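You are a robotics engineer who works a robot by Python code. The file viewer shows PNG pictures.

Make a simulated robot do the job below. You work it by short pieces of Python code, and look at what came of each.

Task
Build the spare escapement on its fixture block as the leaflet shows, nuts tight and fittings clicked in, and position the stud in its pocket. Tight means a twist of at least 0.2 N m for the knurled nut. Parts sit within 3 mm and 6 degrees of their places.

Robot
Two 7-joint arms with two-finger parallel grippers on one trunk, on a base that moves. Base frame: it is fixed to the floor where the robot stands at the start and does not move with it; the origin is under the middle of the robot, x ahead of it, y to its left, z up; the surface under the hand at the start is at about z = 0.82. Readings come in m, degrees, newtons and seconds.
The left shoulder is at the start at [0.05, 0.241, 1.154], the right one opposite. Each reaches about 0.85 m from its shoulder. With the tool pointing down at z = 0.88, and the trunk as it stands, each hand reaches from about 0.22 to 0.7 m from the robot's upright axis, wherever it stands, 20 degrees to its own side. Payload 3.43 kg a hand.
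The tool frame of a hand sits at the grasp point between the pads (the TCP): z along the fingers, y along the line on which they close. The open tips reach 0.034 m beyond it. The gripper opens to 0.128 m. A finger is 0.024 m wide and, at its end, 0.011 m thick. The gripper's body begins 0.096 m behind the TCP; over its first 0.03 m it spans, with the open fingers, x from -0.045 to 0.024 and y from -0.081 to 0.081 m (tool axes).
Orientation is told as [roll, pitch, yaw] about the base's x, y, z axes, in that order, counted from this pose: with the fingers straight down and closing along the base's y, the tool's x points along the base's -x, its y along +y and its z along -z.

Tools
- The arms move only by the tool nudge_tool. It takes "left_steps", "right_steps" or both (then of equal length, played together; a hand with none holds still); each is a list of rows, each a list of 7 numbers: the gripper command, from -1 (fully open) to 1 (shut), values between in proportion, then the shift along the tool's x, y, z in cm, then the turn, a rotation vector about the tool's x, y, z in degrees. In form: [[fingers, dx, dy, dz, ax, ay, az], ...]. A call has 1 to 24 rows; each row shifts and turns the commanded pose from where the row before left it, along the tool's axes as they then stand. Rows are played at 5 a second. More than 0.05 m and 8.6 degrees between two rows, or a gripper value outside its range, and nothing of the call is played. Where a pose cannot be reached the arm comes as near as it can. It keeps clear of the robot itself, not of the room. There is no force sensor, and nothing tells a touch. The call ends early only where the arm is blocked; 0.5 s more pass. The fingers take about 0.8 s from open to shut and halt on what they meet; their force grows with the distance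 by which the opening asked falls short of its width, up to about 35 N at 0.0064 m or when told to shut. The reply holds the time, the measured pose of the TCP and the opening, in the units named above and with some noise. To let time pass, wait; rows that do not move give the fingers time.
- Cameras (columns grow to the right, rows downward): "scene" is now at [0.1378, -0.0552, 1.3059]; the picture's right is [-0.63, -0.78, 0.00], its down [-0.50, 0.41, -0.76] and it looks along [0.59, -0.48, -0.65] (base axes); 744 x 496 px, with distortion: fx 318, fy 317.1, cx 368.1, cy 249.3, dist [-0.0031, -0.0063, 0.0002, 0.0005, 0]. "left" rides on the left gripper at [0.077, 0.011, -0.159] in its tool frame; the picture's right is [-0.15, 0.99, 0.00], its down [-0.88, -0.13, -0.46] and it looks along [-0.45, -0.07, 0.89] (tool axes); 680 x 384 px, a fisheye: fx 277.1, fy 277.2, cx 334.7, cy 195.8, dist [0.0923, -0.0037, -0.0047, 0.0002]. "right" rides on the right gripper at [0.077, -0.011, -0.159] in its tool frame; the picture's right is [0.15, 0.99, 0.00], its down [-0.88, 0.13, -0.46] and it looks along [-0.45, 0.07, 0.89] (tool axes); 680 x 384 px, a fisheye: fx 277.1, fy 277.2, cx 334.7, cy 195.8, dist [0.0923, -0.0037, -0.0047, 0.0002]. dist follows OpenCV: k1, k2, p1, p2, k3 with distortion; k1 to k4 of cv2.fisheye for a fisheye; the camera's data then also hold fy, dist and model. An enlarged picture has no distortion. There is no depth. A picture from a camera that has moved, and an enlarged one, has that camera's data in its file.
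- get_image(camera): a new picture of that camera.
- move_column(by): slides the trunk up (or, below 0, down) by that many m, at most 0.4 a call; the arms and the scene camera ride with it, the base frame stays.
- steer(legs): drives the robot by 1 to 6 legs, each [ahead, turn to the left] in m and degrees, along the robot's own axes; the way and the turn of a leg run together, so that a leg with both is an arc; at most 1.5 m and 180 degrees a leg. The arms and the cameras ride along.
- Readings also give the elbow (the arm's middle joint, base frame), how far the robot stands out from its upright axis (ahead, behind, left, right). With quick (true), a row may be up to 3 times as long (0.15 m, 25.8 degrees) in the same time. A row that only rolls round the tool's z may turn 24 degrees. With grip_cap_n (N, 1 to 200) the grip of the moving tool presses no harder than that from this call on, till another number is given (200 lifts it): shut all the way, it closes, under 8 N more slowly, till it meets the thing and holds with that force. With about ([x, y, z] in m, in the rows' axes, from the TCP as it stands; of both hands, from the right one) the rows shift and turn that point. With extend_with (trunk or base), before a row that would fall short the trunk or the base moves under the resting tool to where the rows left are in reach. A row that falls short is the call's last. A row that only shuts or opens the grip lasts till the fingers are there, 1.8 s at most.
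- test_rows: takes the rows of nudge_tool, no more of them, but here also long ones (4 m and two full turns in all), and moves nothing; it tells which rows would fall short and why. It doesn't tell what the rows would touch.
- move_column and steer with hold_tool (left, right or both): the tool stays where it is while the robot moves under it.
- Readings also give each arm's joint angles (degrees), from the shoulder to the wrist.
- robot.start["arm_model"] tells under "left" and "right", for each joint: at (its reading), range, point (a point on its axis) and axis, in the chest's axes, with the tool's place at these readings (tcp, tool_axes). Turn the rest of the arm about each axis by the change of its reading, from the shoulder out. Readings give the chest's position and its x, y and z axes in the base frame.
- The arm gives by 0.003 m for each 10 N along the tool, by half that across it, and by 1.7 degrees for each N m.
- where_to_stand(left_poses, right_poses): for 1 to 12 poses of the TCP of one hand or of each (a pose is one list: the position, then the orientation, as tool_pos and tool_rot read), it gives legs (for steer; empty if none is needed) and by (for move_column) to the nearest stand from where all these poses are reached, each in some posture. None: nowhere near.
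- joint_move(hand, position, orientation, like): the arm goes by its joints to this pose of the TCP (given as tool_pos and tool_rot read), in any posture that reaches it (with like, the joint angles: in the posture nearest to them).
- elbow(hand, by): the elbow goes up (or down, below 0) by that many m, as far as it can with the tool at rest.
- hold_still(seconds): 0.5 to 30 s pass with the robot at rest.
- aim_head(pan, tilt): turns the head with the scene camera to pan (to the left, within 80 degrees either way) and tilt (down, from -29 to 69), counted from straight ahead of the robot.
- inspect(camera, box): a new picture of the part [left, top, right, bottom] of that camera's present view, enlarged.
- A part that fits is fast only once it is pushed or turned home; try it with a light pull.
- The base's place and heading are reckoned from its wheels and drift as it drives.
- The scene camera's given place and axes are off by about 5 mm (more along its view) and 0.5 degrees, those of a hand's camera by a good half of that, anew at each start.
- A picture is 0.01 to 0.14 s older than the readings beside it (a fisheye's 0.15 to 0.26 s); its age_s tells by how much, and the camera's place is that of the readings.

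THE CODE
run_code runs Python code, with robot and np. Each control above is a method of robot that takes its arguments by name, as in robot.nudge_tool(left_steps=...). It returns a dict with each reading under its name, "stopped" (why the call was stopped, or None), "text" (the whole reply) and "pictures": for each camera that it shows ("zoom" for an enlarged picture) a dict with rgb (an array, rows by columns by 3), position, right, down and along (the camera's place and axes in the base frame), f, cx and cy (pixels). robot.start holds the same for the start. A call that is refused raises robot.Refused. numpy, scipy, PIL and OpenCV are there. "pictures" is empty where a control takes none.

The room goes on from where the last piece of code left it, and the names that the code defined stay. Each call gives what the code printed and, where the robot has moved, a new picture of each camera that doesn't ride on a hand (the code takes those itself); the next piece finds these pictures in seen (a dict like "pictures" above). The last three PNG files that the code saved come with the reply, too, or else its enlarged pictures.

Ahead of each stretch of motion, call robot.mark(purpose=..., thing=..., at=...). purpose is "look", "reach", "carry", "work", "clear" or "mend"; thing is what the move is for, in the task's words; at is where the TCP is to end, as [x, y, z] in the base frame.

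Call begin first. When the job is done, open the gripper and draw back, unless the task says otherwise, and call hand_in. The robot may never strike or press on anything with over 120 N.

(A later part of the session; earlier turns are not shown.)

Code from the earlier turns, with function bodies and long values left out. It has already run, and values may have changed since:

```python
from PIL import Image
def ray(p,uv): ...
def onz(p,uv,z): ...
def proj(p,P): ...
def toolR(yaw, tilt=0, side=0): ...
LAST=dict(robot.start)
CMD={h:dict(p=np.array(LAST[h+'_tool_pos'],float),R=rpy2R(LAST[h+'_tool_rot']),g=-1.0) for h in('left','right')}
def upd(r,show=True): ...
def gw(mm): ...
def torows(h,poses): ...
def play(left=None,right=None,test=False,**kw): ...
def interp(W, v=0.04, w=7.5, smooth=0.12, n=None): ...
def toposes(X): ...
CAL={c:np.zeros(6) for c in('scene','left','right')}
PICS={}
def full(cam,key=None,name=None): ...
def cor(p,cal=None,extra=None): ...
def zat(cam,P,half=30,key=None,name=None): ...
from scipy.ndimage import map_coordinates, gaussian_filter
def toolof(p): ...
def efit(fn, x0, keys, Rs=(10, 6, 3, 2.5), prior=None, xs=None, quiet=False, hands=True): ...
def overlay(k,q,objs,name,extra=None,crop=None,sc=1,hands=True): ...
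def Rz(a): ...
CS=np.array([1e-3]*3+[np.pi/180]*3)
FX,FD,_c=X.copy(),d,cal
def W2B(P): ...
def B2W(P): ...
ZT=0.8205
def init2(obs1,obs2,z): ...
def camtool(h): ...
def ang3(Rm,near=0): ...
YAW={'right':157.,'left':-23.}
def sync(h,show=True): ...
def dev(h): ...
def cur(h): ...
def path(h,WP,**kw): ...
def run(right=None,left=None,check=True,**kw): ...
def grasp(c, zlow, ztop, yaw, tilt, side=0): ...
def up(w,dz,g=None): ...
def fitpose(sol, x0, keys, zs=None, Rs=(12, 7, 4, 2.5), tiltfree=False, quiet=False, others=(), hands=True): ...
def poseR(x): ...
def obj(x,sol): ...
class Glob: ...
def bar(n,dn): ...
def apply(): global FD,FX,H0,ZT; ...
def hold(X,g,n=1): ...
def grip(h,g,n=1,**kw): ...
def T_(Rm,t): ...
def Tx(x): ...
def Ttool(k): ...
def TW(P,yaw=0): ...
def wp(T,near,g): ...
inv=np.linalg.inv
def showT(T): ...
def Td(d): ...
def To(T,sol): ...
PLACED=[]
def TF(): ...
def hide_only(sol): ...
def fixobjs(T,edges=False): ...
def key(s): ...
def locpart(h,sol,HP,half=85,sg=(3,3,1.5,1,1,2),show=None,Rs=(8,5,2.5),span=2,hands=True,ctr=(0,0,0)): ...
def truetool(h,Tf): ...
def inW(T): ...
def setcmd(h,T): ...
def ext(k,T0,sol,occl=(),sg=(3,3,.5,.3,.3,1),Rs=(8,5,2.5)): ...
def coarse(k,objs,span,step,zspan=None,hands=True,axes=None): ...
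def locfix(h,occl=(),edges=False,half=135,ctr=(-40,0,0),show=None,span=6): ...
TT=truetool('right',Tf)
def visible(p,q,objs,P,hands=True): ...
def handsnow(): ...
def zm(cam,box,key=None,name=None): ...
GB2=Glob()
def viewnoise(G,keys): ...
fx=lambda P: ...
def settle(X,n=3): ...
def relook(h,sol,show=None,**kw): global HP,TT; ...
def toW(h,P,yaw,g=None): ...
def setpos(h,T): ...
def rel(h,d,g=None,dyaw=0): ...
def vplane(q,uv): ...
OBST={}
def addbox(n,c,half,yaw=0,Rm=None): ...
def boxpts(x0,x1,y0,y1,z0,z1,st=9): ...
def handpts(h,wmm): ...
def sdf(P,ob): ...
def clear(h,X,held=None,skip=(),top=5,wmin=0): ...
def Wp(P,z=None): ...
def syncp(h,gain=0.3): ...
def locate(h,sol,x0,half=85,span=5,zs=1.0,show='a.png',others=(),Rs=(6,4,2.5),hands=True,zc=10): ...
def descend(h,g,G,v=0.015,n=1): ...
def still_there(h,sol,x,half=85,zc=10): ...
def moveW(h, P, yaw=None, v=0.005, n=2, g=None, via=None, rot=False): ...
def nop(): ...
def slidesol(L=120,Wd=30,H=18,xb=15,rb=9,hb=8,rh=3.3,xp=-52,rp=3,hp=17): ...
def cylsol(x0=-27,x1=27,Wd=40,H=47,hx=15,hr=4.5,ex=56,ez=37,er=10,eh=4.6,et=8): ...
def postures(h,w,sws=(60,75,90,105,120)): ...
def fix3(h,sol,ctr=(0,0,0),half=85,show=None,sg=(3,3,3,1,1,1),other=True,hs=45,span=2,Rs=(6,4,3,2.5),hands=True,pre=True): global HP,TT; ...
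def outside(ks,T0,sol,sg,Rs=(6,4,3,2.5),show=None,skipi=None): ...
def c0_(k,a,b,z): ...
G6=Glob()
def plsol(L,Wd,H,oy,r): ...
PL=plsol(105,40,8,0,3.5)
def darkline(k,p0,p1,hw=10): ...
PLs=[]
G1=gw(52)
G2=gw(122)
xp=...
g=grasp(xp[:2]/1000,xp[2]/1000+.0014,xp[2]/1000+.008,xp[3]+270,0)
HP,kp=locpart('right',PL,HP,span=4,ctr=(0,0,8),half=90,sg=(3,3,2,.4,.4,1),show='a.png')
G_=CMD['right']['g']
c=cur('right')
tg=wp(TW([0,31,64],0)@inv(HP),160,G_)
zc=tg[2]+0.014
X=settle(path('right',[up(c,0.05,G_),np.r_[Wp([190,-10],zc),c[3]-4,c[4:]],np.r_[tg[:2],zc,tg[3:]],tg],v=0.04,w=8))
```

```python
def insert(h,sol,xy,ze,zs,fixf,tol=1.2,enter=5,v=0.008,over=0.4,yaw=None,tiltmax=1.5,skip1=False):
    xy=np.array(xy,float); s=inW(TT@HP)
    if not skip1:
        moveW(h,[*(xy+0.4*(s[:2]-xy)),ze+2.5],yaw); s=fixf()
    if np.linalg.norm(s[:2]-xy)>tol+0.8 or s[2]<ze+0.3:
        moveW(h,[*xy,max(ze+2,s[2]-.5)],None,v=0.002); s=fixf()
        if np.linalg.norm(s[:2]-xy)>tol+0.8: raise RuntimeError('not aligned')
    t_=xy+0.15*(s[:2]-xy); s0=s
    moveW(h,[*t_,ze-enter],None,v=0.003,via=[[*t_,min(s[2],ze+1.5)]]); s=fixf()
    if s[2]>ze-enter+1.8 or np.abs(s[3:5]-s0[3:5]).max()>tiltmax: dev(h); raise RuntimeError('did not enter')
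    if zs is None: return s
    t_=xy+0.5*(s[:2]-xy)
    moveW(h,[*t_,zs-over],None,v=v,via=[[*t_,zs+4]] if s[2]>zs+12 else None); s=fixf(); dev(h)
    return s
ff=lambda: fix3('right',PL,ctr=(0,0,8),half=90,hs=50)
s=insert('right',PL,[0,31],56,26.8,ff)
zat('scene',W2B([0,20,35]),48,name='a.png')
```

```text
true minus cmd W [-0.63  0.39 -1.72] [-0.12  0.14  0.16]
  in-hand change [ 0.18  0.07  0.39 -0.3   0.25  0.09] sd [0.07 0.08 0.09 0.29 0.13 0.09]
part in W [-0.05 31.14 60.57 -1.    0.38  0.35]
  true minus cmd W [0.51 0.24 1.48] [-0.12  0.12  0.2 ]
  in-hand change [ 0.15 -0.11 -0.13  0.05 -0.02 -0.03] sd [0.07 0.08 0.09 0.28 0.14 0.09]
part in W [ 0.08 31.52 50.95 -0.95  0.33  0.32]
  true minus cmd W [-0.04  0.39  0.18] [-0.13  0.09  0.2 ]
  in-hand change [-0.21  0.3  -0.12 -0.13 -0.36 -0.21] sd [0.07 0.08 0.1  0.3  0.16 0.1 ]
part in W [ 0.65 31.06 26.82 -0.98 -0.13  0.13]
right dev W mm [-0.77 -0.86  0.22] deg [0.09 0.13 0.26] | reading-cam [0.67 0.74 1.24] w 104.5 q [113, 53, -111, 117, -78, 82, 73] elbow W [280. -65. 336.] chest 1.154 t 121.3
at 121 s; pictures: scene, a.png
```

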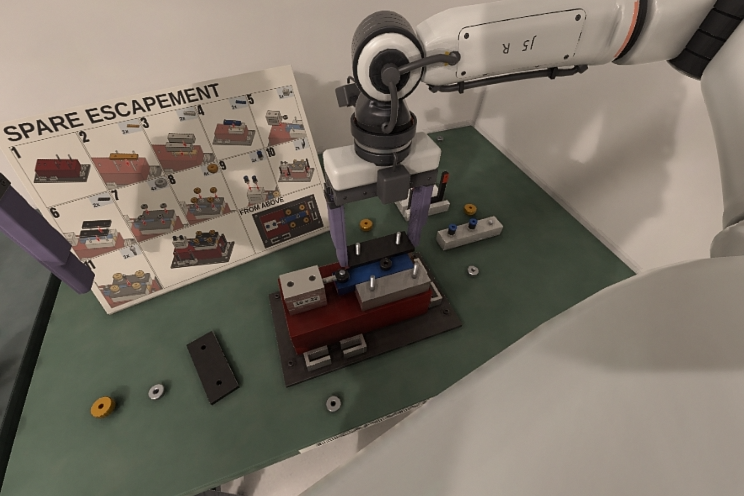

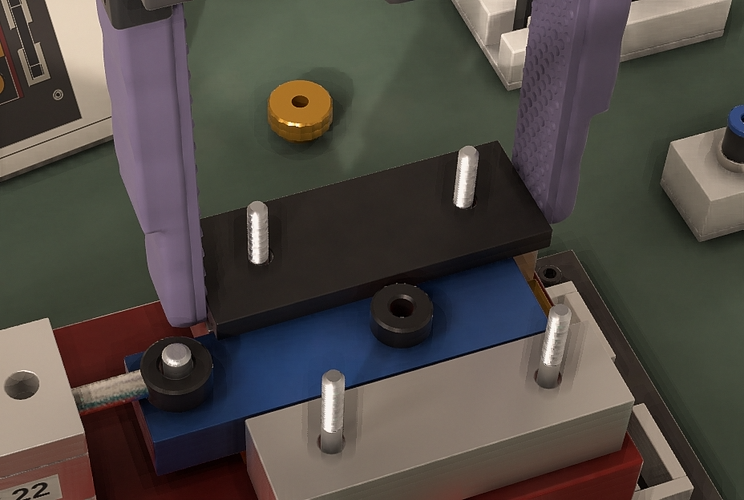

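```python
def washsol(R_=9,H=7,r=3.5): return [('cyl',0,0,0,H,R_,'tv'),('circ',0,0,H,r)]
G7=Glob()
for c_ in CAL: G7.add(c_,CAL[c_]/CS,.005)
G7.add('D',[9,7.5,3.6],[1,2,1]); WP0={'washB':(335.6,423),'washR':(176.4,-.8),'washF':(-125.5,-132.9)}
zat('scene',W2B([176.4,-.8,-62]),41,'S21'); zat('scene',W2B([-125.5,-133,-62]),41,'S22'); zm('scene',[70,355,194,437],'S23'); zat('left',W2B([-380,-20,-62]),57,'L23')
print(B2W(onz(cor('S23'),proj(cor('S23'),onz(cor(full('scene')),[(156,391),(102,404)],ZT+.008)),ZT+.008)))
WP0['washL']=tuple(B2W(onz(cor(full('scene')),(156,390.5),ZT+.0075))[:2])
VW={'washB':['Rb7','Rb8','S6g','S7g','S2b','R2b'],'washR':['S21','Rfb','L2f'],'washF':['S22','L2f','F5','F22'],'washL':['S23','L23','L18']}
for n,p_ in WP0.items():
    G7.add(n,W2B([*p_,0])[:2]*1000); G7.see(VW[n],lambda P,n=n:(np.eye(3),np.r_[P[n]/1000,ZT],washsol(*P['D'])))
for k in G7.views:
    c_=PICS[k]['cam']; n='v%s%.1f'%(c_,PICS[k]['t'])
    if n not in G7.P: G7.add(n,np.zeros(6),[.3]*3+[.03]*3 if c_=='scene' else [1.2]*3+[.08]*3,0)
G7.solve(Rs=(12,10,8,6,4,3,2.5)); G7.show('D')
for n in WP0: print(n,B2W(np.r_[G7.P[n]/1000,ZT]))
def crop_at(k,G,P,h=70,sc=2):
    u=proj(G.fn(G.x(),k)[0],P); return overlay(k,*G.fn(G.x(),k),None,sc=sc)[max(0,int((u[1]-h)*sc)):,max(0,int((u[0]-h)*sc)):][:2*h*sc,:2*h*sc]
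def strip(ims,name):
    H=max(i.shape[0] for i in ims); Image.fromarray(np.hstack([np.pad(i,((0,H-i.shape[0]),(0,0),(0,0))) for i in ims])).save(name)
strip([crop_at(k,G7,np.r_[G7.P[n]/1000,ZT+.005]) for k,n in(('Rb8','washB'),('S21','washR'),('S22','washF'),('L23','washL'))],'a.png')
```

```text
[[-353.7569  -36.1027  -61.4656]
 [-422.6394  -30.1608  -61.4656]]
Rb7:56/0.17 Rb8:56/0.16 S6g:48/0.29 S7g:55/0.25 S2b:50/0.32 R2b:55/0.23 S21:53/0.16 Rfb:56/0.25 L2f:105/0.25 S22:54/0.27 F5:53/0.94 F22:53/0.29 S23:53/0.20 L23:56/0.28 L18:56/0.21
D [9.94, 7.22, 3.42] sd [0.03, 0.54, 0.03]
washB [336.0497 424.0075 -69.4656]
washR [177.3698  -0.7439 -69.4656]
washF [-125.5031 -133.6187  -69.4656]
washL [-354.2192  -36.1837  -69.4656]
at 121 s; pictures: a.png
```

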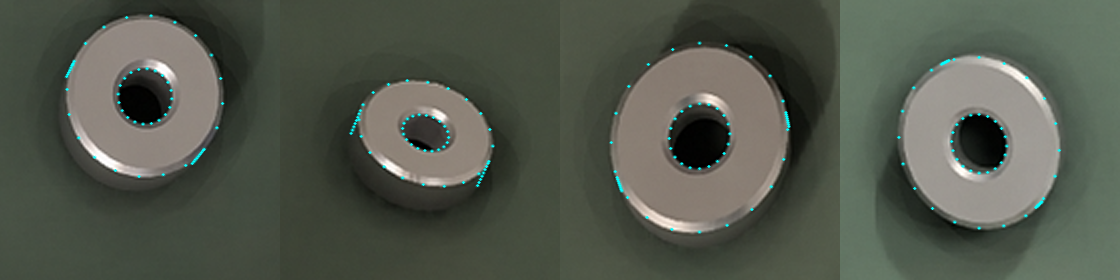

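```python
WS=washsol(9.95,7.25,3.42)
PLACED.append((inv(TF())@TW([0.2,31,26.7]),PL)); addbox('plate1',[0,31,30.7],[52.5,20,4])
c=cur('right'); G1=gw(116); G2=gw(36)
xw=np.r_[G7.P['washB'],ZT*1000,0]
gB=grasp(xw[:2]/1000,ZT+.001,ZT+.0078,141,-46); print(gB); postures('right',gB,(90,105))
XR=settle(interp([up(c,0,G1),up(c,0.06,G1),np.r_[Wp([130,130],1.0),152,-15,0,gw(70)],np.r_[Wp([285,330],0.975),gB[3],-42,0,G2],up(gB,0.06,G2),up(gB,0.025,G2)],v=0.04,w=8))
clear('right',XR[1:],skip=('table',),top=6)
pl=G6.P['pL']; xp=np.array([pl[0],pl[1],ZT*1000,pl[2]]); GL=gw(122)
gL=grasp(xp[:2]/1000,ZT+.0014,ZT+.008,xp[3]+90,0); print(gL)
XL=settle(path('left',[np.r_[gL[:2],0.95,gL[3:],GL],up(gL,0.03,GL)],n=len(XR)-3))
clear('left',XL,top=4)
print(play(right=toposes(XR),left=toposes(XL),test=True)); nop()
```

```text
[  0.7656  -0.9649   0.8526 141.     -46.       0.    ]
   sw 90 [72, 45, -80, 30, -114, 34, 29] elbow [242. -43. 195.]
   sw 105 [77, 45, -99, 30, -102, 30, 31] elbow [241. -39. 211.]
  clearance: plate1 -3@0, rail1 0@0, slideP 5@0, eyeP 10@0, stud-11 12@0, stud11 12@0  rows 19
[ 0.572  -0.2424  0.8547 87.0037  0.      0.    ]
  clearance: table 31@17, block 97@16, leaflet 100@17, cylP 101@17  rows 20
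test: every row is in reach
True
at 121 s; pictures: scene, n.png
```

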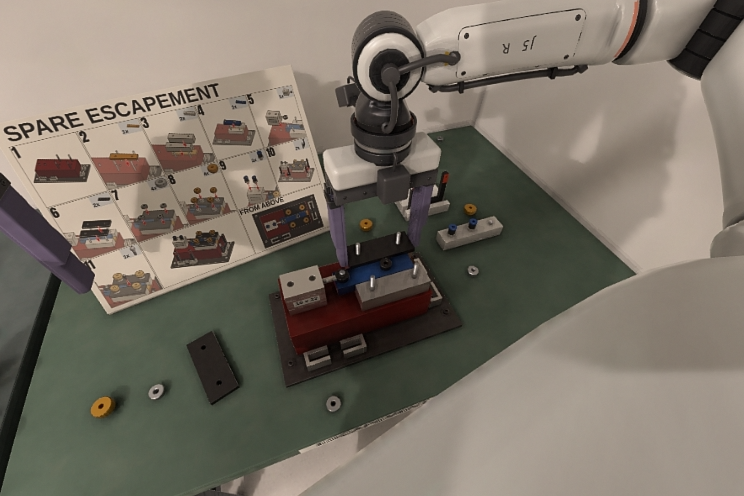

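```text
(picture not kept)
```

```python
robot.mark(purpose='clear',thing='cover plate',at=up(c,0.06)[:3].tolist())
grip('right',G1,1)
robot.mark(purpose='reach',thing='second cover plate (left hand) and far washer (right hand)',at=gL[:3].tolist())
run(right=XR,left=XL); dev('right'); dev('left')
xp=locate('left',PL,xp,zs=1.0,zc=8,show='a.png')
def locround(h,sol,x0,half=57,span=5,zs=0.7,show=None,Rs=(6,4,2.5),zc=6,hands=True):
    k=key('O'); x0=np.array(x0,float); zat(h,(x0[:3]+[0,0,zc])/1000,half,k)
    d=coarse(k,[obj(x0,sol)],span,0.3,0,axes=np.eye(3),hands=hands); x1=x0[:3]+d*1000
    x=efit(lambda x,k:(cor(k),[(np.eye(3),x/1000,sol)]),x1,[k],Rs=Rs,prior=lambda x:np.array([(x[2]-x0[2])/zs]),hands=hands); x=np.r_[x,0]
    print('  found',x.round(2),'off',(x-x0).round(2))
    if show: overlay(k,cor(k),[obj(x,sol)],show,hands=hands)
    return x
xw=locround('right',WS,xw,show='b.png')
```

```text
right dev W mm [ 1.55 -3.33  0.31] deg [-0.12 -0.12 -0.15] | reading-cam [ 0.64 -1.38  0.69] w 36.6 q [84, 48, -110, 37, -98, 30, 35] elbow W [256. -44. 235.] chest 1.157 t 126.2
left dev W mm [2.29 1.04 0.04] deg [ 0.08 -0.23  0.15] | reading-cam [-1.95  0.35 -1.28] w 121.7 q [103, 21, -112, 106, -82, 71, -4] elbow W [-534. -145.  327.] chest 1.157 t 126.2
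  O121: 104/106 edges, median |e| 0.70 px, inl 0.66
  found [ 573.07 -243.72  820.95   -3.07] off [ 1.06 -1.32  1.61 -0.07]
  O122: 56/56 edges, median |e| 0.14 px, inl 1.00
  found [ 778.31 -973.72  819.61    0.  ] off [0.33 1.2  0.26 0.  ]
at 126 s; pictures: scene, a.png, b.png
```

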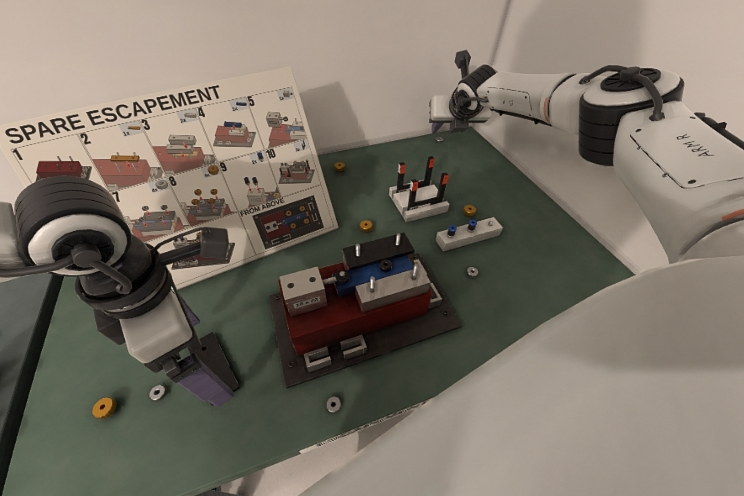

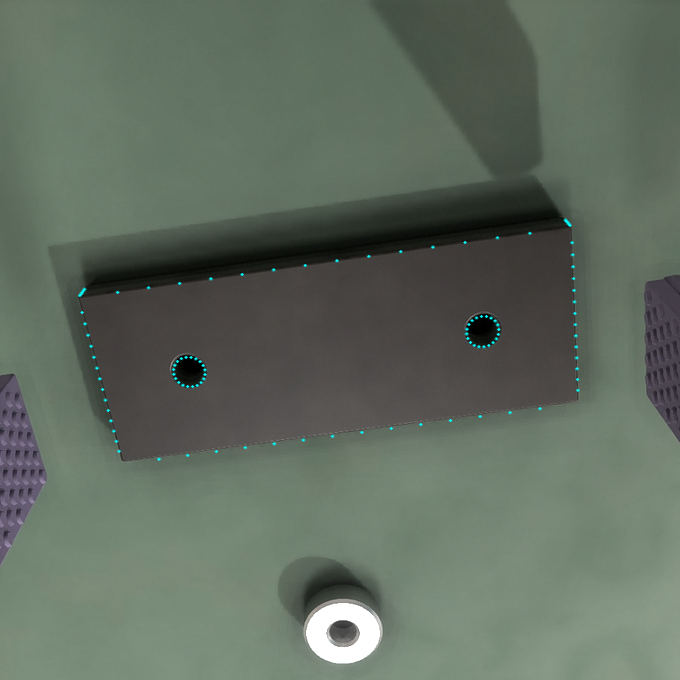

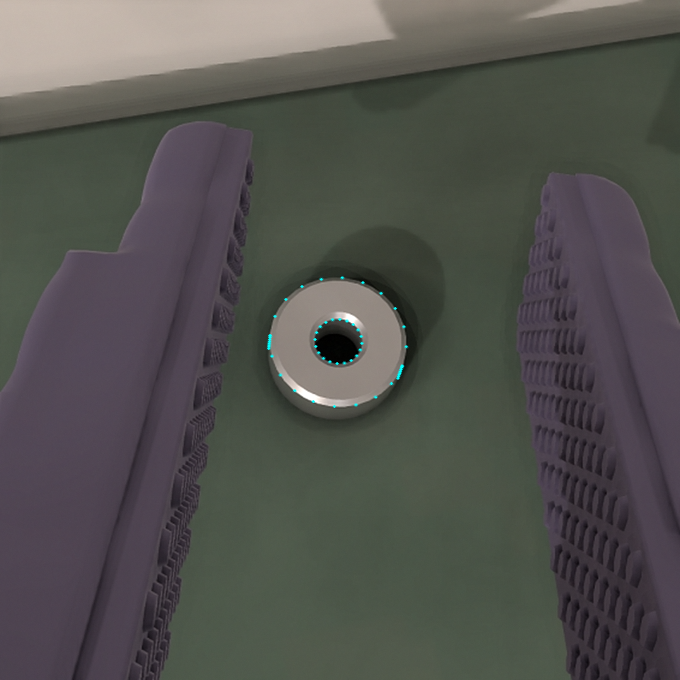

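```python
def fsol(w,D):
    h=w*500; S_=[]
    for sg,d in((-1,D[0]),(1,D[1])):
        y=sg*(h+d); S_+=[('seg',(-D[2],y,-10),(-D[2],y,32),16),('seg',(D[3],y,-10),(D[3],y,32),16),('seg',(-10,y,34),(10,y,34),12)]
    return S_
def fo(k,D): t,Rm=toolof(PICS[k]); return [(Rm,t,fsol(PICS[k]['w'],D))]
D=efit(lambda x,k:(cor(k),fo(k,x)),[.7,1.0,12,12],['Rfa3','Rfb3'],Rs=(8,5,3,2.5),hands=False,xs=1.); print(D)
p,Rm=camtool('left'); w=LAST['left_grip_width']
zat('left',p+Rm@[0,-w/2-.005,.015],57,'Lfa'); zat('left',p+Rm@[0,w/2+.005,.015],57,'Lfb')
c0=CAL['left']/CS
x=efit(lambda x,k:(cor(k,dict(left=x*CS)),fo(k,D)),c0,['Lfa','Lfb'],Rs=(14,8,5,3,2.5),hands=False,xs=1.,prior=lambda x:(x-c0)/np.array([1.5,1.5,2.5,.04,.04,.06])); print(c0,x)
strip([overlay(k,cor(k,dict(CAL,left=x*CS)),fo(k,D),None,hands=False)[120:560,140:540] for k in('Lfa','Lfb')]+[overlay('Rfa3',cor('Rfa3'),fo('Rfa3',D),None,hands=False)[100:540,200:520],overlay('Rfb3',cor('Rfb3'),fo('Rfb3',D),None,hands=False)[100:540,80:400]],'a.png'); xl=x
```

```text
Rfa3: 44/44 edges, median |e| 0.26 px, inl 0.82
  Rfb3: 40/44 edges, median |e| 0.21 px, inl 1.00
[ 0.5089  0.8868 12.3962 11.6837]
  Lfa: 28/44 edges, median |e| 0.15 px, inl 1.00
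  Lfb: 23/44 edges, median |e| 0.24 px, inl 0.87
[-0.6979 -0.3517  0.6906 -0.3555  0.2087  0.1884] [ 0.2475 -0.7821  3.1753 -0.3414  0.2127  0.2323]
at 126 s; pictures: a.png
```

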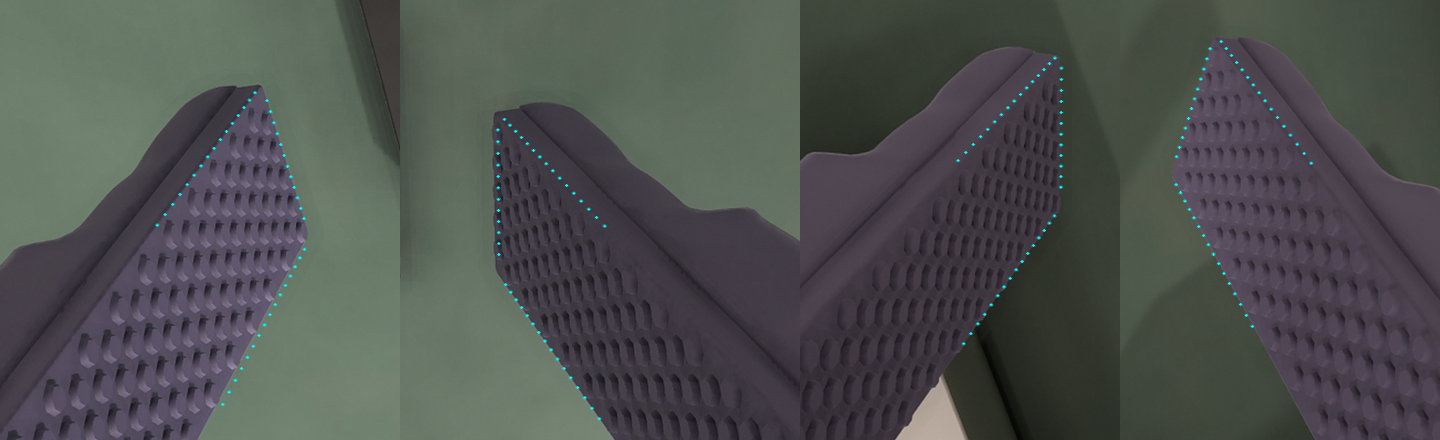

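```python
GB2.mu['left'][:3]=xl[:3]; GB2.sg['left'][:3]=[.4,.4,.6]; old={k:v.copy() for k,v in GB2.P.items()}
for n in('scene','right','FX','FD','zt'): GB2.sg[n]=np.full(len(GB2.P[n]),.002); GB2.mu[n]=GB2.P[n].copy()
GB2.solve(Rs=(4,3,2.5),quiet=True); print(GB2.P['left']); CAL['left']=GB2.P['left']*CS
xp=locate('left',PL,[xp[0],xp[1],ZT*1000,xp[3]],zs=1.0,zc=8,show=None)
gL=grasp(xp[:2]/1000,xp[2]/1000+.0015,xp[2]/1000+.008,xp[3]+90,0)
gB=grasp(xw[:2]/1000,xw[2]/1000+.001,xw[2]/1000+.0078,141,-46)
def dpath(h,g,G,v=0.015,n=None):
    syncp(h); c=cur(h); w=np.r_[g[:6],G]
    keep=np.abs(w[3:6]-c[3:6])<0.35; w[3:6][keep]=c[3:6][keep]
    mid=w.copy(); mid[2]=w[2]+0.6*(c[2]-w[2])
    return path(h,[mid,w],v=v,smooth=0.12,n=n)
run(left=settle(dpath('left',gL,GL,n=4),3),right=settle(dpath('right',gB,G2,n=4),3))
still_there('left',PL,xp,zc=8)
xw2=locround('right',WS,xw,show='b.png',zs=1.5); p,Rm=camtool('right'); print('washer in tool',(Rm.T@(xw2[:3]/1000+[0,0,.004]-p)*1000).round(1),'corner over table',((p+Rm@[-.012,0,.034])[2]*1000-xw2[2]).round(1),'planned',(toolR(*gB[3:6]).T@(xw[:3]/1000+[0,0,.004]-gB[:3])*1000).round(1))
dev('left'); dev('right')
```

```text
[ 0.19   -0.7624  2.5006 -0.3465  0.0513  0.1342]
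  O123: 104/106 edges, median |e| 0.62 px, inl 0.64
  found [ 572.98 -243.29  819.16   -3.06] off [-0.09  0.43 -0.18  0.01]
  check: 94/106 edges, off [-0.2  0.9 -1.5 -0.1]
  O125: 55/56 edges, median |e| 0.07 px, inl 1.00
  found [ 777.37 -974.11  820.53    0.  ] off [-0.94 -0.39  0.92  0.  ]
washer in tool [-10.2   1.9  29.8] corner over table -0.2 planned [-10.   -0.   31.8]
left dev W mm [-0.94  0.5   0.06] deg [-0.04 -0.07  0.09] | reading-cam [-1.57 -0.01  0.38] w 121.7 q [100, 21, -114, 105, -86, 68, -4] elbow W [-534. -138.  311.] chest 1.157 t 127.7
right dev W mm [-0.67  1.48 -0.23] deg [-0.12  0.02 -0.11] | reading-cam [ 0.14 -1.15 -0.52] w 36.5 q [79, 44, -107, 29, -94, 28, 30] elbow W [236. -33. 218.] chest 1.157 t 127.7
at 128 s; pictures: scene, b.png
```

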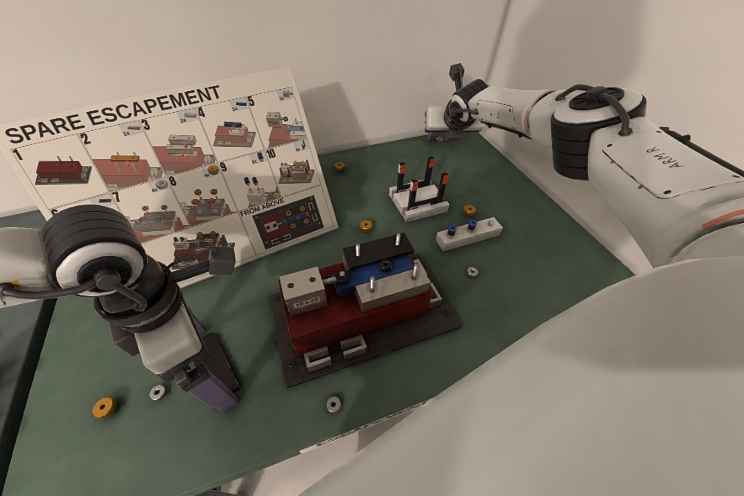

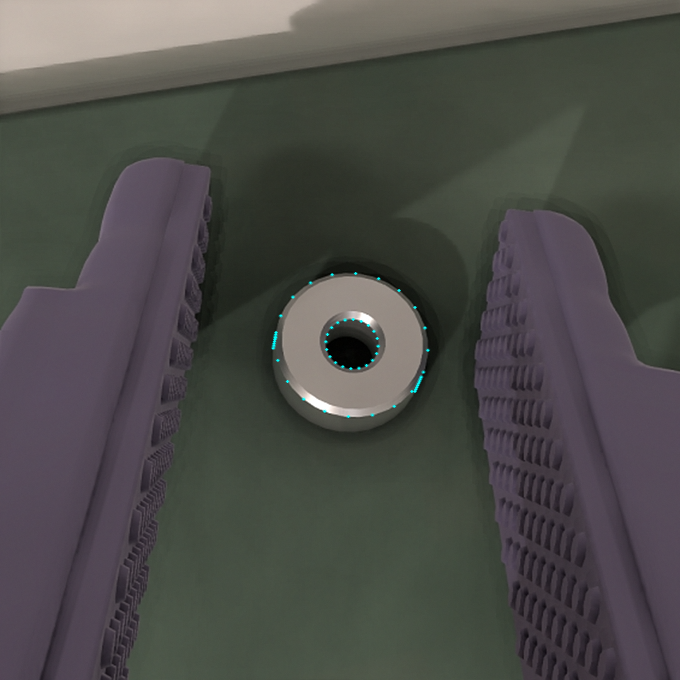

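```python
run(left=hold(cur('left'),gw(95),3),right=hold(cur('right'),gw(10),3),check=False); dev('left'); dev('right')
HPL=inv(Ttool(full('left')))@Tx(xp); HPL,kp=locpart('left',PL,HPL,span=4,ctr=(0,0,8),half=90,sg=(3,3,2,.3,.3,1),show='a.png'); print(showT(HPL))
HPR=inv(Ttool(full('right')))@Tx(xw2); HPR,kp=locpart('right',WS,HPR,span=3,ctr=(0,0,6),half=57,sg=(3,3,1,2,2,.01),show='b.png',hands=0.3); print(showT(HPR))
```

```text
left dev W mm [-0.94  0.52 -0.06] deg [-0.1  -0.09  0.09] | reading-cam [-1.56 -0.03  0.39] w 104.5 q [100, 21, -114, 105, -86, 68, -4] elbow W [-534. -138.  311.] chest 1.157 t 129.1
right dev W mm [-0.79  1.46 -0.14] deg [-0.12  0.03 -0.1 ] | reading-cam [ 0.14 -1.07 -0.52] w 18.1 q [79, 44, -107, 29, -94, 28, 30] elbow W [236. -33. 218.] chest 1.157 t 129.1
  P126: 79/83 edges, median |e| 0.90 px, inl 0.59
  part moved in hand by [ 1.57  0.59 -0.22 -0.04  0.07  0.03]
[   0.08   -0.86   35.66 -127.4   127.03   -0.05]
  P127: 34/34 edges, median |e| 0.08 px, inl 1.00
  part moved in hand by [ 1.3   1.41  0.09 -0.33  0.11  0.  ]
[ -12.96    0.13   32.74 -144.63   51.57  -61.14]
at 129 s; pictures: scene, a.png, b.png
```

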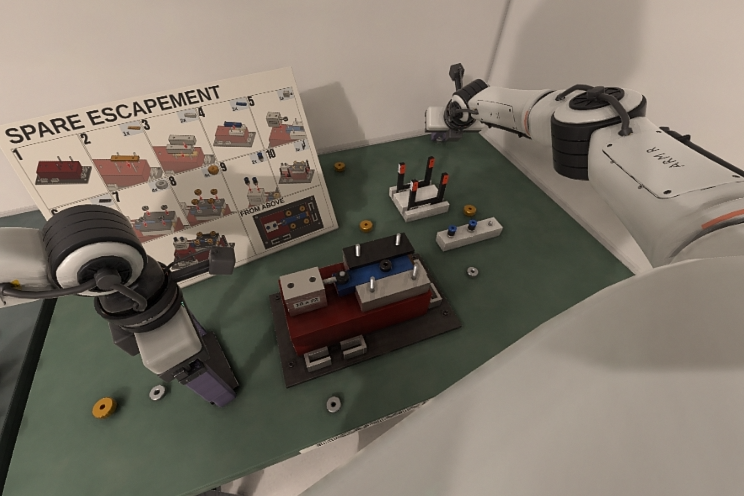

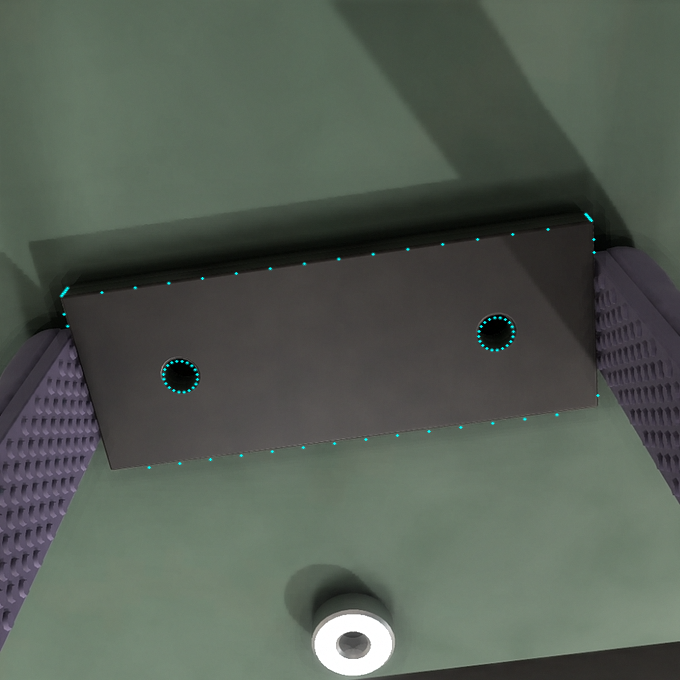

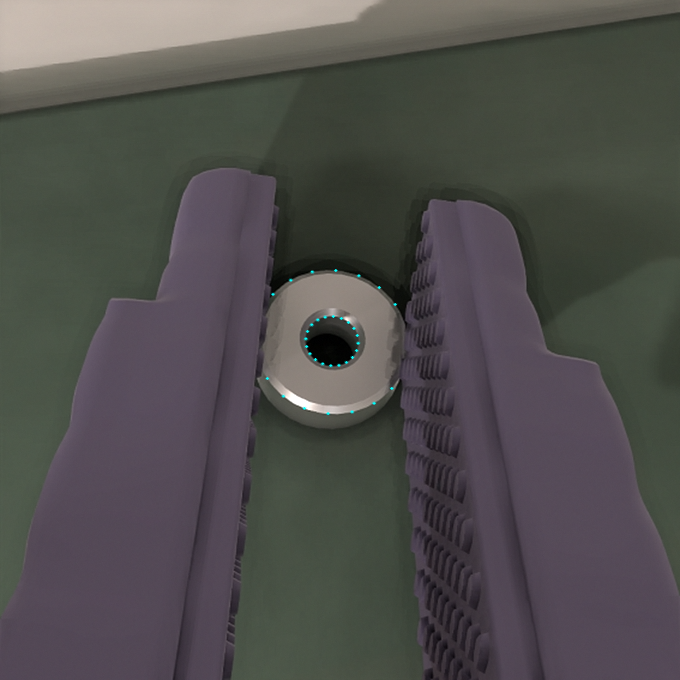

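```python
HPL_cam=inv(Ttool(full('left')))
GB2.mu['left'][0]=1.0; GB2.sg['left'][0]=.15; GB2.solve(Rs=(4,3,2.5),quiet=True); print(GB2.P['left']); CAL['left']=GB2.P['left']*CS
HPL,kp=locpart('left',PL,HPL,span=2,ctr=(0,0,8),half=90,sg=(3,3,.5,.2,.2,1)); print(showT(HPL))
cl=cur('left'); GLh=cl[6]; tg=wp(TW([0,-31,64],180)@inv(HPL),160,GLh); tg[4:6]=0; print(tg)
zc=tg[2]+0.016
XL=path('left',[up(cl,0.06,GLh),np.r_[Wp([-230,-30],zc),cl[3]+14,cl[4:]],np.r_[Wp([-40,-31],zc),tg[3]-6,tg[4:]],np.r_[tg[:2],zc-.004,tg[3:]],tg],v=0.04,w=8)
clear('left',XL,held=(HPL,boxpts(-52.5,52.5,-20,20,0,8,5)),skip=('table',),wmin=105,top=6)
cr=cur('right'); GRh=cr[6]
def washpose(HPx,P,yaw,tilt,g):
    Rm=toolR(yaw,tilt); return np.r_[W2B(P)-Rm@HPx[:3,3],yaw,tilt,0,g]
wait=washpose(HPR,[175,105,85],285,-46,GRh)
XR=path('right',[up(cr,0.05,GRh)+np.r_[Rz(FX[3])@[-.005,-.015,0],0,0,0,0],washpose(HPR,[285,290,70],160,-46,GRh),washpose(HPR,[215,160,85],235,-46,GRh),wait],v=0.04,w=8)
clear('right',XR,wmin=20,top=6); print(len(XL),len(XR))
n=max(len(XL),len(XR))+3; XL=settle(XL,n-len(XL)); XR=settle(XR,n-len(XR))
print(play(right=toposes(XR),left=toposes(XL),test=True)); nop()
```

```text
[ 0.9627 -0.8138  2.7141 -0.3484 -0.0123  0.1123]
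  P128: 79/84 edges, median |e| 0.83 px, inl 0.59
  part moved in hand by [-0.44  0.15 -0.28 -0.03  0.05  0.02]
[  -0.06   -0.43   35.94 -127.42  127.09   -0.07]
[  0.467   -0.5027   0.9888 159.9276   0.       0.      -0.4821]
  clearance: stud-1-1 8@14, stud1-1 8@14, pinP 25@14, eyeP 27@14, bossP 30@14, cylP 33@12  rows 14
  clearance: table 1@0, wallR 17@14, wallB 29@0, forkB 55@0, forkF 57@12, forkrack 97@0  rows 22
14 22
test: left hand would fall short: row 12, 13, 14, 15, 16, 17, 18, 19, 20, 21, 22, 23, 24 (row 12: the arm would meet the robot's body; short by 0.02 m and 5.0 degrees; no clear posture reaches the last pose from here; it does with the tool turned by [-14.0, 5.0, 0.0] degrees about the base axes; with extend_with the robot looks for a place from which the rows are in reach)
False
at 129 s; pictures: scene, n.png
```

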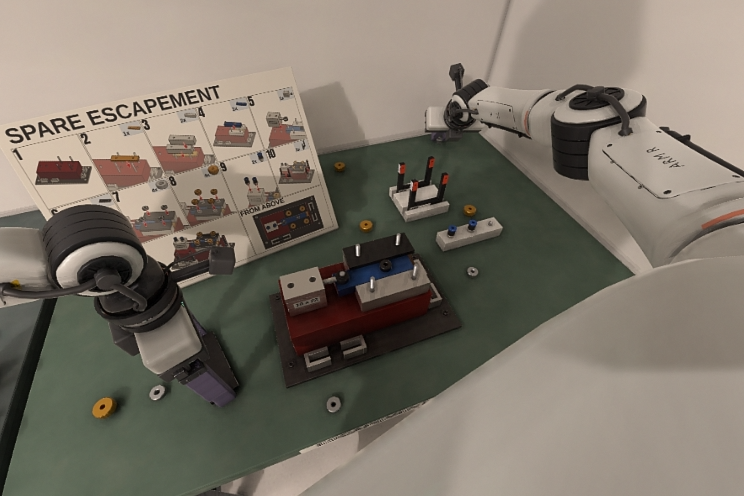

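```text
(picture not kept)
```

```python
AXIS=np.array([*LAST['chest position'][:2],0]); print(LAST['robot x, y, heading'],B2W(AXIS))
def turned(X,a):
    # poses that, after the base has turned by a, equal X; expressed for a test now
    X=np.array(X,float).reshape(-1,7).copy(); X[:,:3]=(X[:,:3]-AXIS)@Rz(-a).T+AXIS; X[:,3]-=a; return X
for a_ in(-6,-9,-12):
    for nm,w in(('plate hover',up(tg,0.012,GLh)),('plate seat',up(tg,-0.038,GLh)),('back left stud',np.r_[W2B([-32.5,31,70]),130,0,0,GLh]),('front left stud',np.r_[W2B([-32.5,-31,70]),130,0,0,GLh])):
        w2=turned(w,a_)[0]; X=path('left',[up(cl,0.12,GLh),w2]); A=toposes(X); r=robot.test_rows(left_steps=torows('left',A)); print(a_,nm,r['text'][:150])
nop()
```

```text
[0.1679, -0.2478, -7.8] [-135.8279 -403.2532 -888.8101]
-6 plate hover left hand would fall short: row 15 (row 15: the arm would meet the robot's body; short by 0.008 m and 3.0 degrees; no clear posture reaches the last p
-6 plate seat left hand would fall short: row 15 (row 15: the arm would meet the robot's body; short by 0.006 m and 2.0 degrees; no clear posture reaches the last p
-6 back left stud every row is in reach
-6 front left stud every row is in reach
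-9 plate hover every row is in reach
-9 plate seat every row is in reach
-9 back left stud every row is in reach
-9 front left stud every row is in reach
-12 plate hover every row is in reach
-12 plate seat every row is in reach
-12 back left stud every row is in reach
-12 front left stud every row is in reach
at 129 s; pictures: scene, n.png
```

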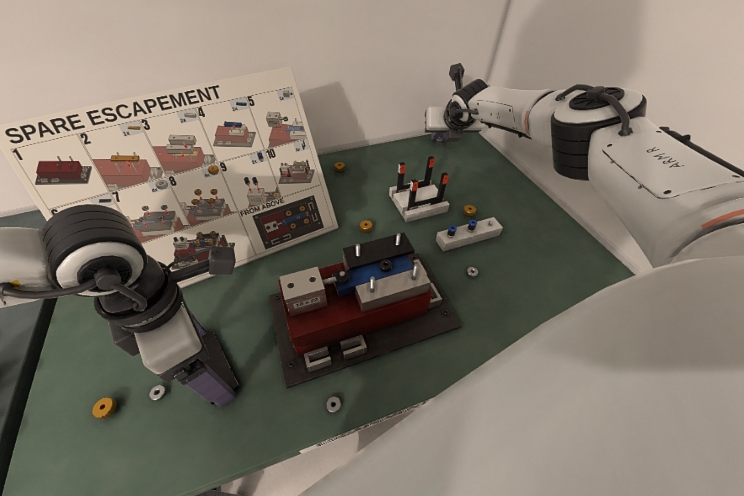

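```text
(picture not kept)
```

```python
WPOS={n:B2W(np.r_[G7.P[n]/1000,ZT])[:2] for n in WP0}
A_=-11
pre=turned(np.r_[tg[:2],tg[2]+0.02,tg[3:]],A_)[0]
XL=path('left',[up(cl,0.06,GLh),np.r_[Wp([-230,-25],pre[2]),cl[3]+18,cl[4:]],pre],v=0.04,w=8)
clear('left',XL,held=(HPL,boxpts(-52.5,52.5,-20,20,0,8,5)),skip=('table',),wmin=105,top=4)
wait=washpose(HPR,[150,110,85],283,-46,GRh); preR=turned(wait,A_)[0]
XR=path('right',[up(cr,0.05,GRh)+np.r_[Rz(FX[3])@[-.005,-.015,0],0,0,0,0],washpose(HPR,[250,300,70],155,-46,GRh),washpose(HPR,[120,190,85],225,-46,GRh),preR],v=0.04,w=8)
clear('right',XR,wmin=20,top=6); print(len(XL),len(XR))
sw=np.vstack([turned(wait,a_) for a_ in np.linspace(A_,3,8)]); c_keep=dict(CMD['right']); y_keep=YAW['right']
CMD['right']=dict(p=preR[:3],R=toolR(*preR[3:6]),g=GRh); YAW['right']=preR[3]; clear('right',sw,wmin=20); CMD['right']=c_keep; YAW['right']=y_keep
n=max(len(XL),len(XR)); XL=settle(XL,n-len(XL)); XR=settle(XR,n-len(XR))
print(play(right=toposes(XR),left=toposes(XL),test=True)); nop()
```

```text
clearance: stud-1-1 28@13, stud-11 30@14, cylP 37@14, pinP 42@14  rows 14
  clearance: table 1@0, wallB 29@0, forkB 51@9, forkF 57@13, forkrack 97@0, plate1 101@24  rows 24
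14 24
  clearance: forkF 70@5, wallR 72@8, plate1 97@3, stud11 103@2, rack 105@8  rows 8
test: every row is in reach
True
at 129 s; pictures: scene, n.png
```

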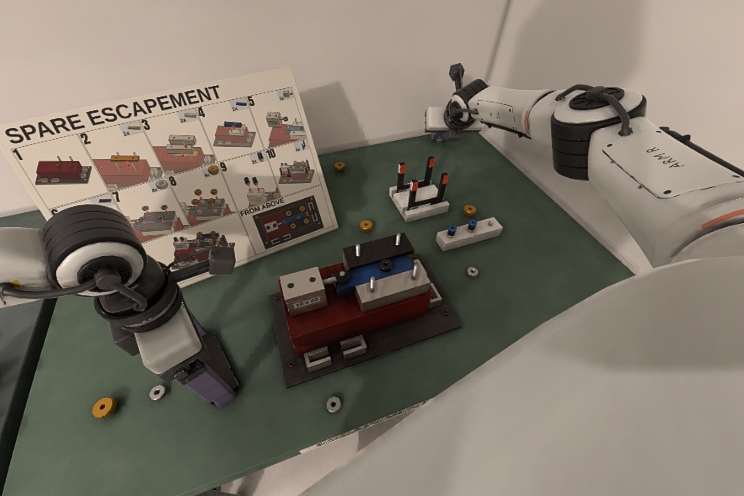

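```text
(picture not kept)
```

```python
robot.mark(purpose='carry',thing='second cover plate (left hand) and washer (right hand)',at=wp(TW([0,-31,26.7],180)@inv(HPL),160,0)[:3].tolist())
run(right=XR,left=XL); dev('left'); dev('right')
def Tchest(): 
    Rc=np.array(LAST['chest axes']).T; return T_(Rz(np.degrees(np.arctan2(Rc[1,0],Rc[0,0]))),[*LAST['chest position'][:2],0])
def ride(f):
    B0={h:Ttool(full(h)) for h in CMD}; C0=Tchest(); r=upd(f()); M=Tchest()@inv(C0)
    for h in CMD:
        T=M@T_(CMD[h]['R'],CMD[h]['p']); CMD[h]['p'],CMD[h]['R']=T[:3,3],T[:3,:3]
    return r
r=ride(lambda: robot.steer(legs=[[0,A_]])); print(LAST['robot x, y, heading'],LAST['chest position'],LAST['stands out'])
upd(robot.aim_head(pan=-22,tilt=50)); dev('left'); dev('right')
k=key('S'); zat('scene',W2B([-40,0,0]),85,k)
d=coarse(k,fixobjs(TF(),True),12,0.7,0,axes=np.eye(3)); print(d)
x=efit(lambda x,k:(cor(k),fixobjs(T_(Rz(x[3]),x[:3]/1000),True)),FX+np.r_[d*1000,0],[k],Rs=(10,6,4,2.5),xs=1.,prior=lambda x:np.array([(x[2]-FX[2])/.3])); print(x-FX); FXn=x
overlay(k,cor(k),fixobjs(T_(Rz(x[3]),x[:3]/1000),True),'a.png')
```

```text
left dev W mm [ 0.06  1.09 -0.46] deg [ 0.15  0.08 -0.2 ] | reading-cam [-2.11 -0.29  0.61] w 104.5 q [120, -15, -106, 75, -55, 77, 80] elbow W [-343. -133.  411.] chest 1.155 t 134.3
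right dev W mm [-0.37  3.61 -0.39] deg [-0.05 -0.   -0.17] | reading-cam [-1.92  0.53  0.51] w 18.1 q [96, 36, -106, 32, -38, 114, -119] elbow W [198. -16. 287.] chest 1.155 t 134.3
[0.1631, -0.2448, -18.7] [0.1646, -0.2452, 1.1558] [0.656, 0.28, 0.301, 0.507]
left dev W mm [0.04 1.65 0.1 ] deg [ 0.2   0.08 -0.3 ] | reading-cam [-1.49 -0.07 -0.15] w 104.5 q [110, -13, -94, 75, -69, 87, 85] elbow W [-301.  -77.  367.] chest 1.156 t 137.7
right dev W mm [ 1.    2.81 -0.88] deg [-0.03  0.13 -0.06] | reading-cam [-0.78  1.21  0.6 ] w 18.1 q [96, 36, -106, 32, -38, 114, -119] elbow W [265. -83. 288.] chest 1.156 t 137.7
[-0.0001  0.0006  0.    ]
  S129: 444/585 edges, median |e| 0.24 px, inl 0.89
[ 0.1679  0.6781  0.1941 -0.1006]
at 138 s; pictures: scene, a.png
```

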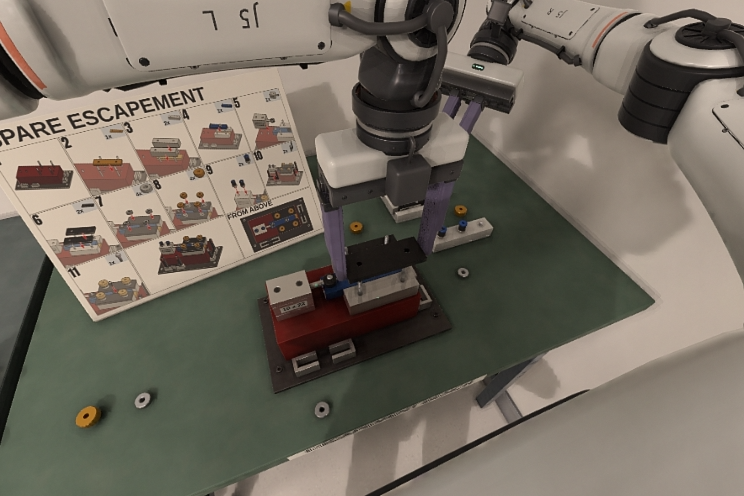

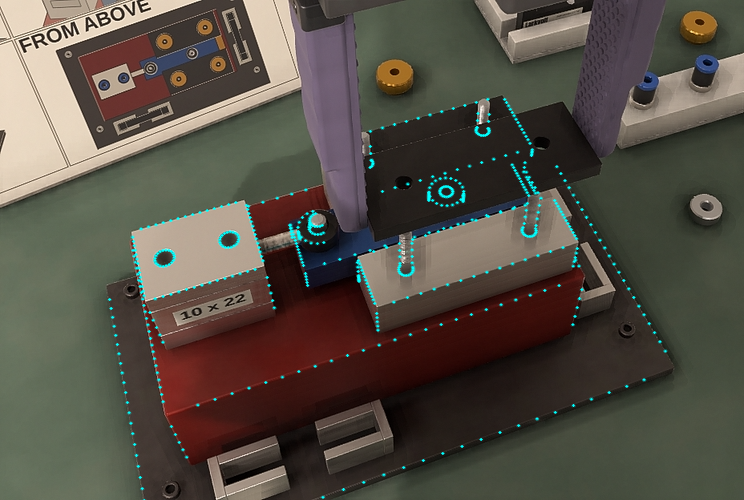

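```python
FX_old=FX.copy(); FX=FXn.copy(); FX[2]=FX_old[2]; H0=FX[3]+90
HP=HPL
ff=lambda show=None: fix3('left',PL,ctr=(0,0,8),half=90,hs=52,show=show)
s=ff(); G=fix3.G; print({k:v.round(2).tolist() for k,v in G.P.items() if k[0]=='v'})
moveW('left',[0.3*s[0],-31+0.3*(s[1]+31),61],180,v=0.008,n=3)
s=ff('a.png'); G=fix3.G; print({k:v.round(2).tolist() for k,v in G.P.items() if k[0]=='v'}); dev('left')
```

```text
in-hand change [-0.15 -0.24  0.34 -0.31 -0.06  0.04] sd [0.06 0.06 0.08 0.21 0.11 0.07]
part in W [  0.1  -29.57  84.56  -0.52   0.02 179.99]
{'vleft137.7': [0.38, 1.04, 0.05, 0.09, 0.13, 0.04], 'vscene137.7': [0.01, 0.08, 0.04, -0.0, -0.0, 0.01], 'vright137.7': [0.51, -0.47, -0.43, -0.03, -0.01, 0.11]}
  true minus cmd W [0.7  0.83 0.41] [ 0.26 -0.06 -0.28]
  in-hand change [ 0.23  0.08 -0.07 -0.49  0.1   0.14] sd [0.06 0.06 0.08 0.21 0.11 0.08]
part in W [  -0.62  -31.81   60.28   -0.94    0.16 -179.85]
{'vleft139.1': [-0.16, 2.16, 1.17, 0.06, 0.07, 0.11], 'vscene139.1': [0.03, 0.09, 0.11, -0.0, -0.0, 0.0], 'vright139.1': [0.54, -0.52, -0.68, -0.05, -0.03, 0.13]}
left dev W mm [-0.17  1.16 -0.5 ] deg [ 0.15  0.01 -0.2 ] | reading-cam [-1.5  -1.39 -1.2 ] w 104.5 q [108, -13, -96, 76, -71, 84, 86] elbow W [-296.  -73.  356.] chest 1.156 t 139.1
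at 139 s; pictures: scene, a.png
```

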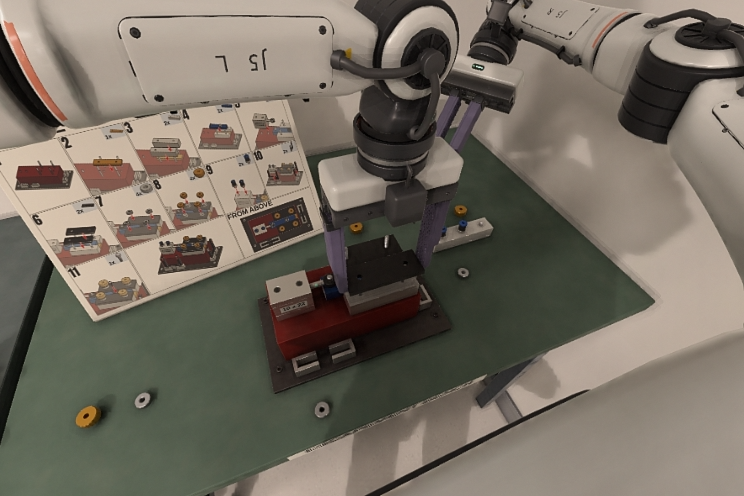

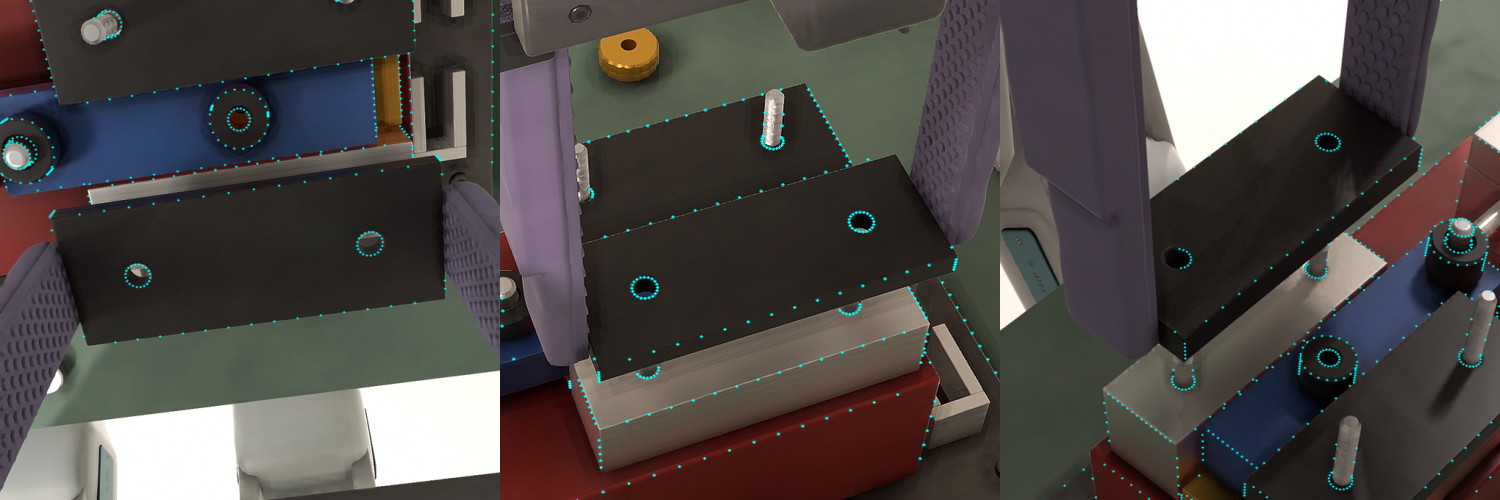

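```python
s=insert('left',PL,[0,-31],56,26.8,ff,skip1=True)
zat('scene',W2B([0,-20,35]),48,name='a.png')
```

```text
true minus cmd W [-0.45 -1.11 -0.64] [ 0.19 -0.11 -0.26]
  in-hand change [ 0.58  0.4  -0.27  0.33 -0.25  0.04] sd [0.06 0.06 0.08 0.22 0.12 0.08]
part in W [   0.48  -30.27   51.63   -0.61   -0.09 -179.8 ]
  true minus cmd W [0.63 1.1  1.01] [ 0.19 -0.1  -0.25]
  in-hand change [ 0.11 -0.15 -0.    0.01  0.09 -0.11] sd [0.06 0.06 0.1  0.23 0.17 0.09]
part in W [  -0.23  -30.62   26.57   -0.64    0.08 -179.94]
left dev W mm [ 0.24  1.52 -0.44] deg [ 0.2  -0.07 -0.28] | reading-cam [-2.04 -1.51  0.19] w 104.5 q [104, -13, -99, 77, -73, 81, 86] elbow W [-297.  -68.  337.] chest 1.156 t 141.8
at 142 s; pictures: scene, a.png
```

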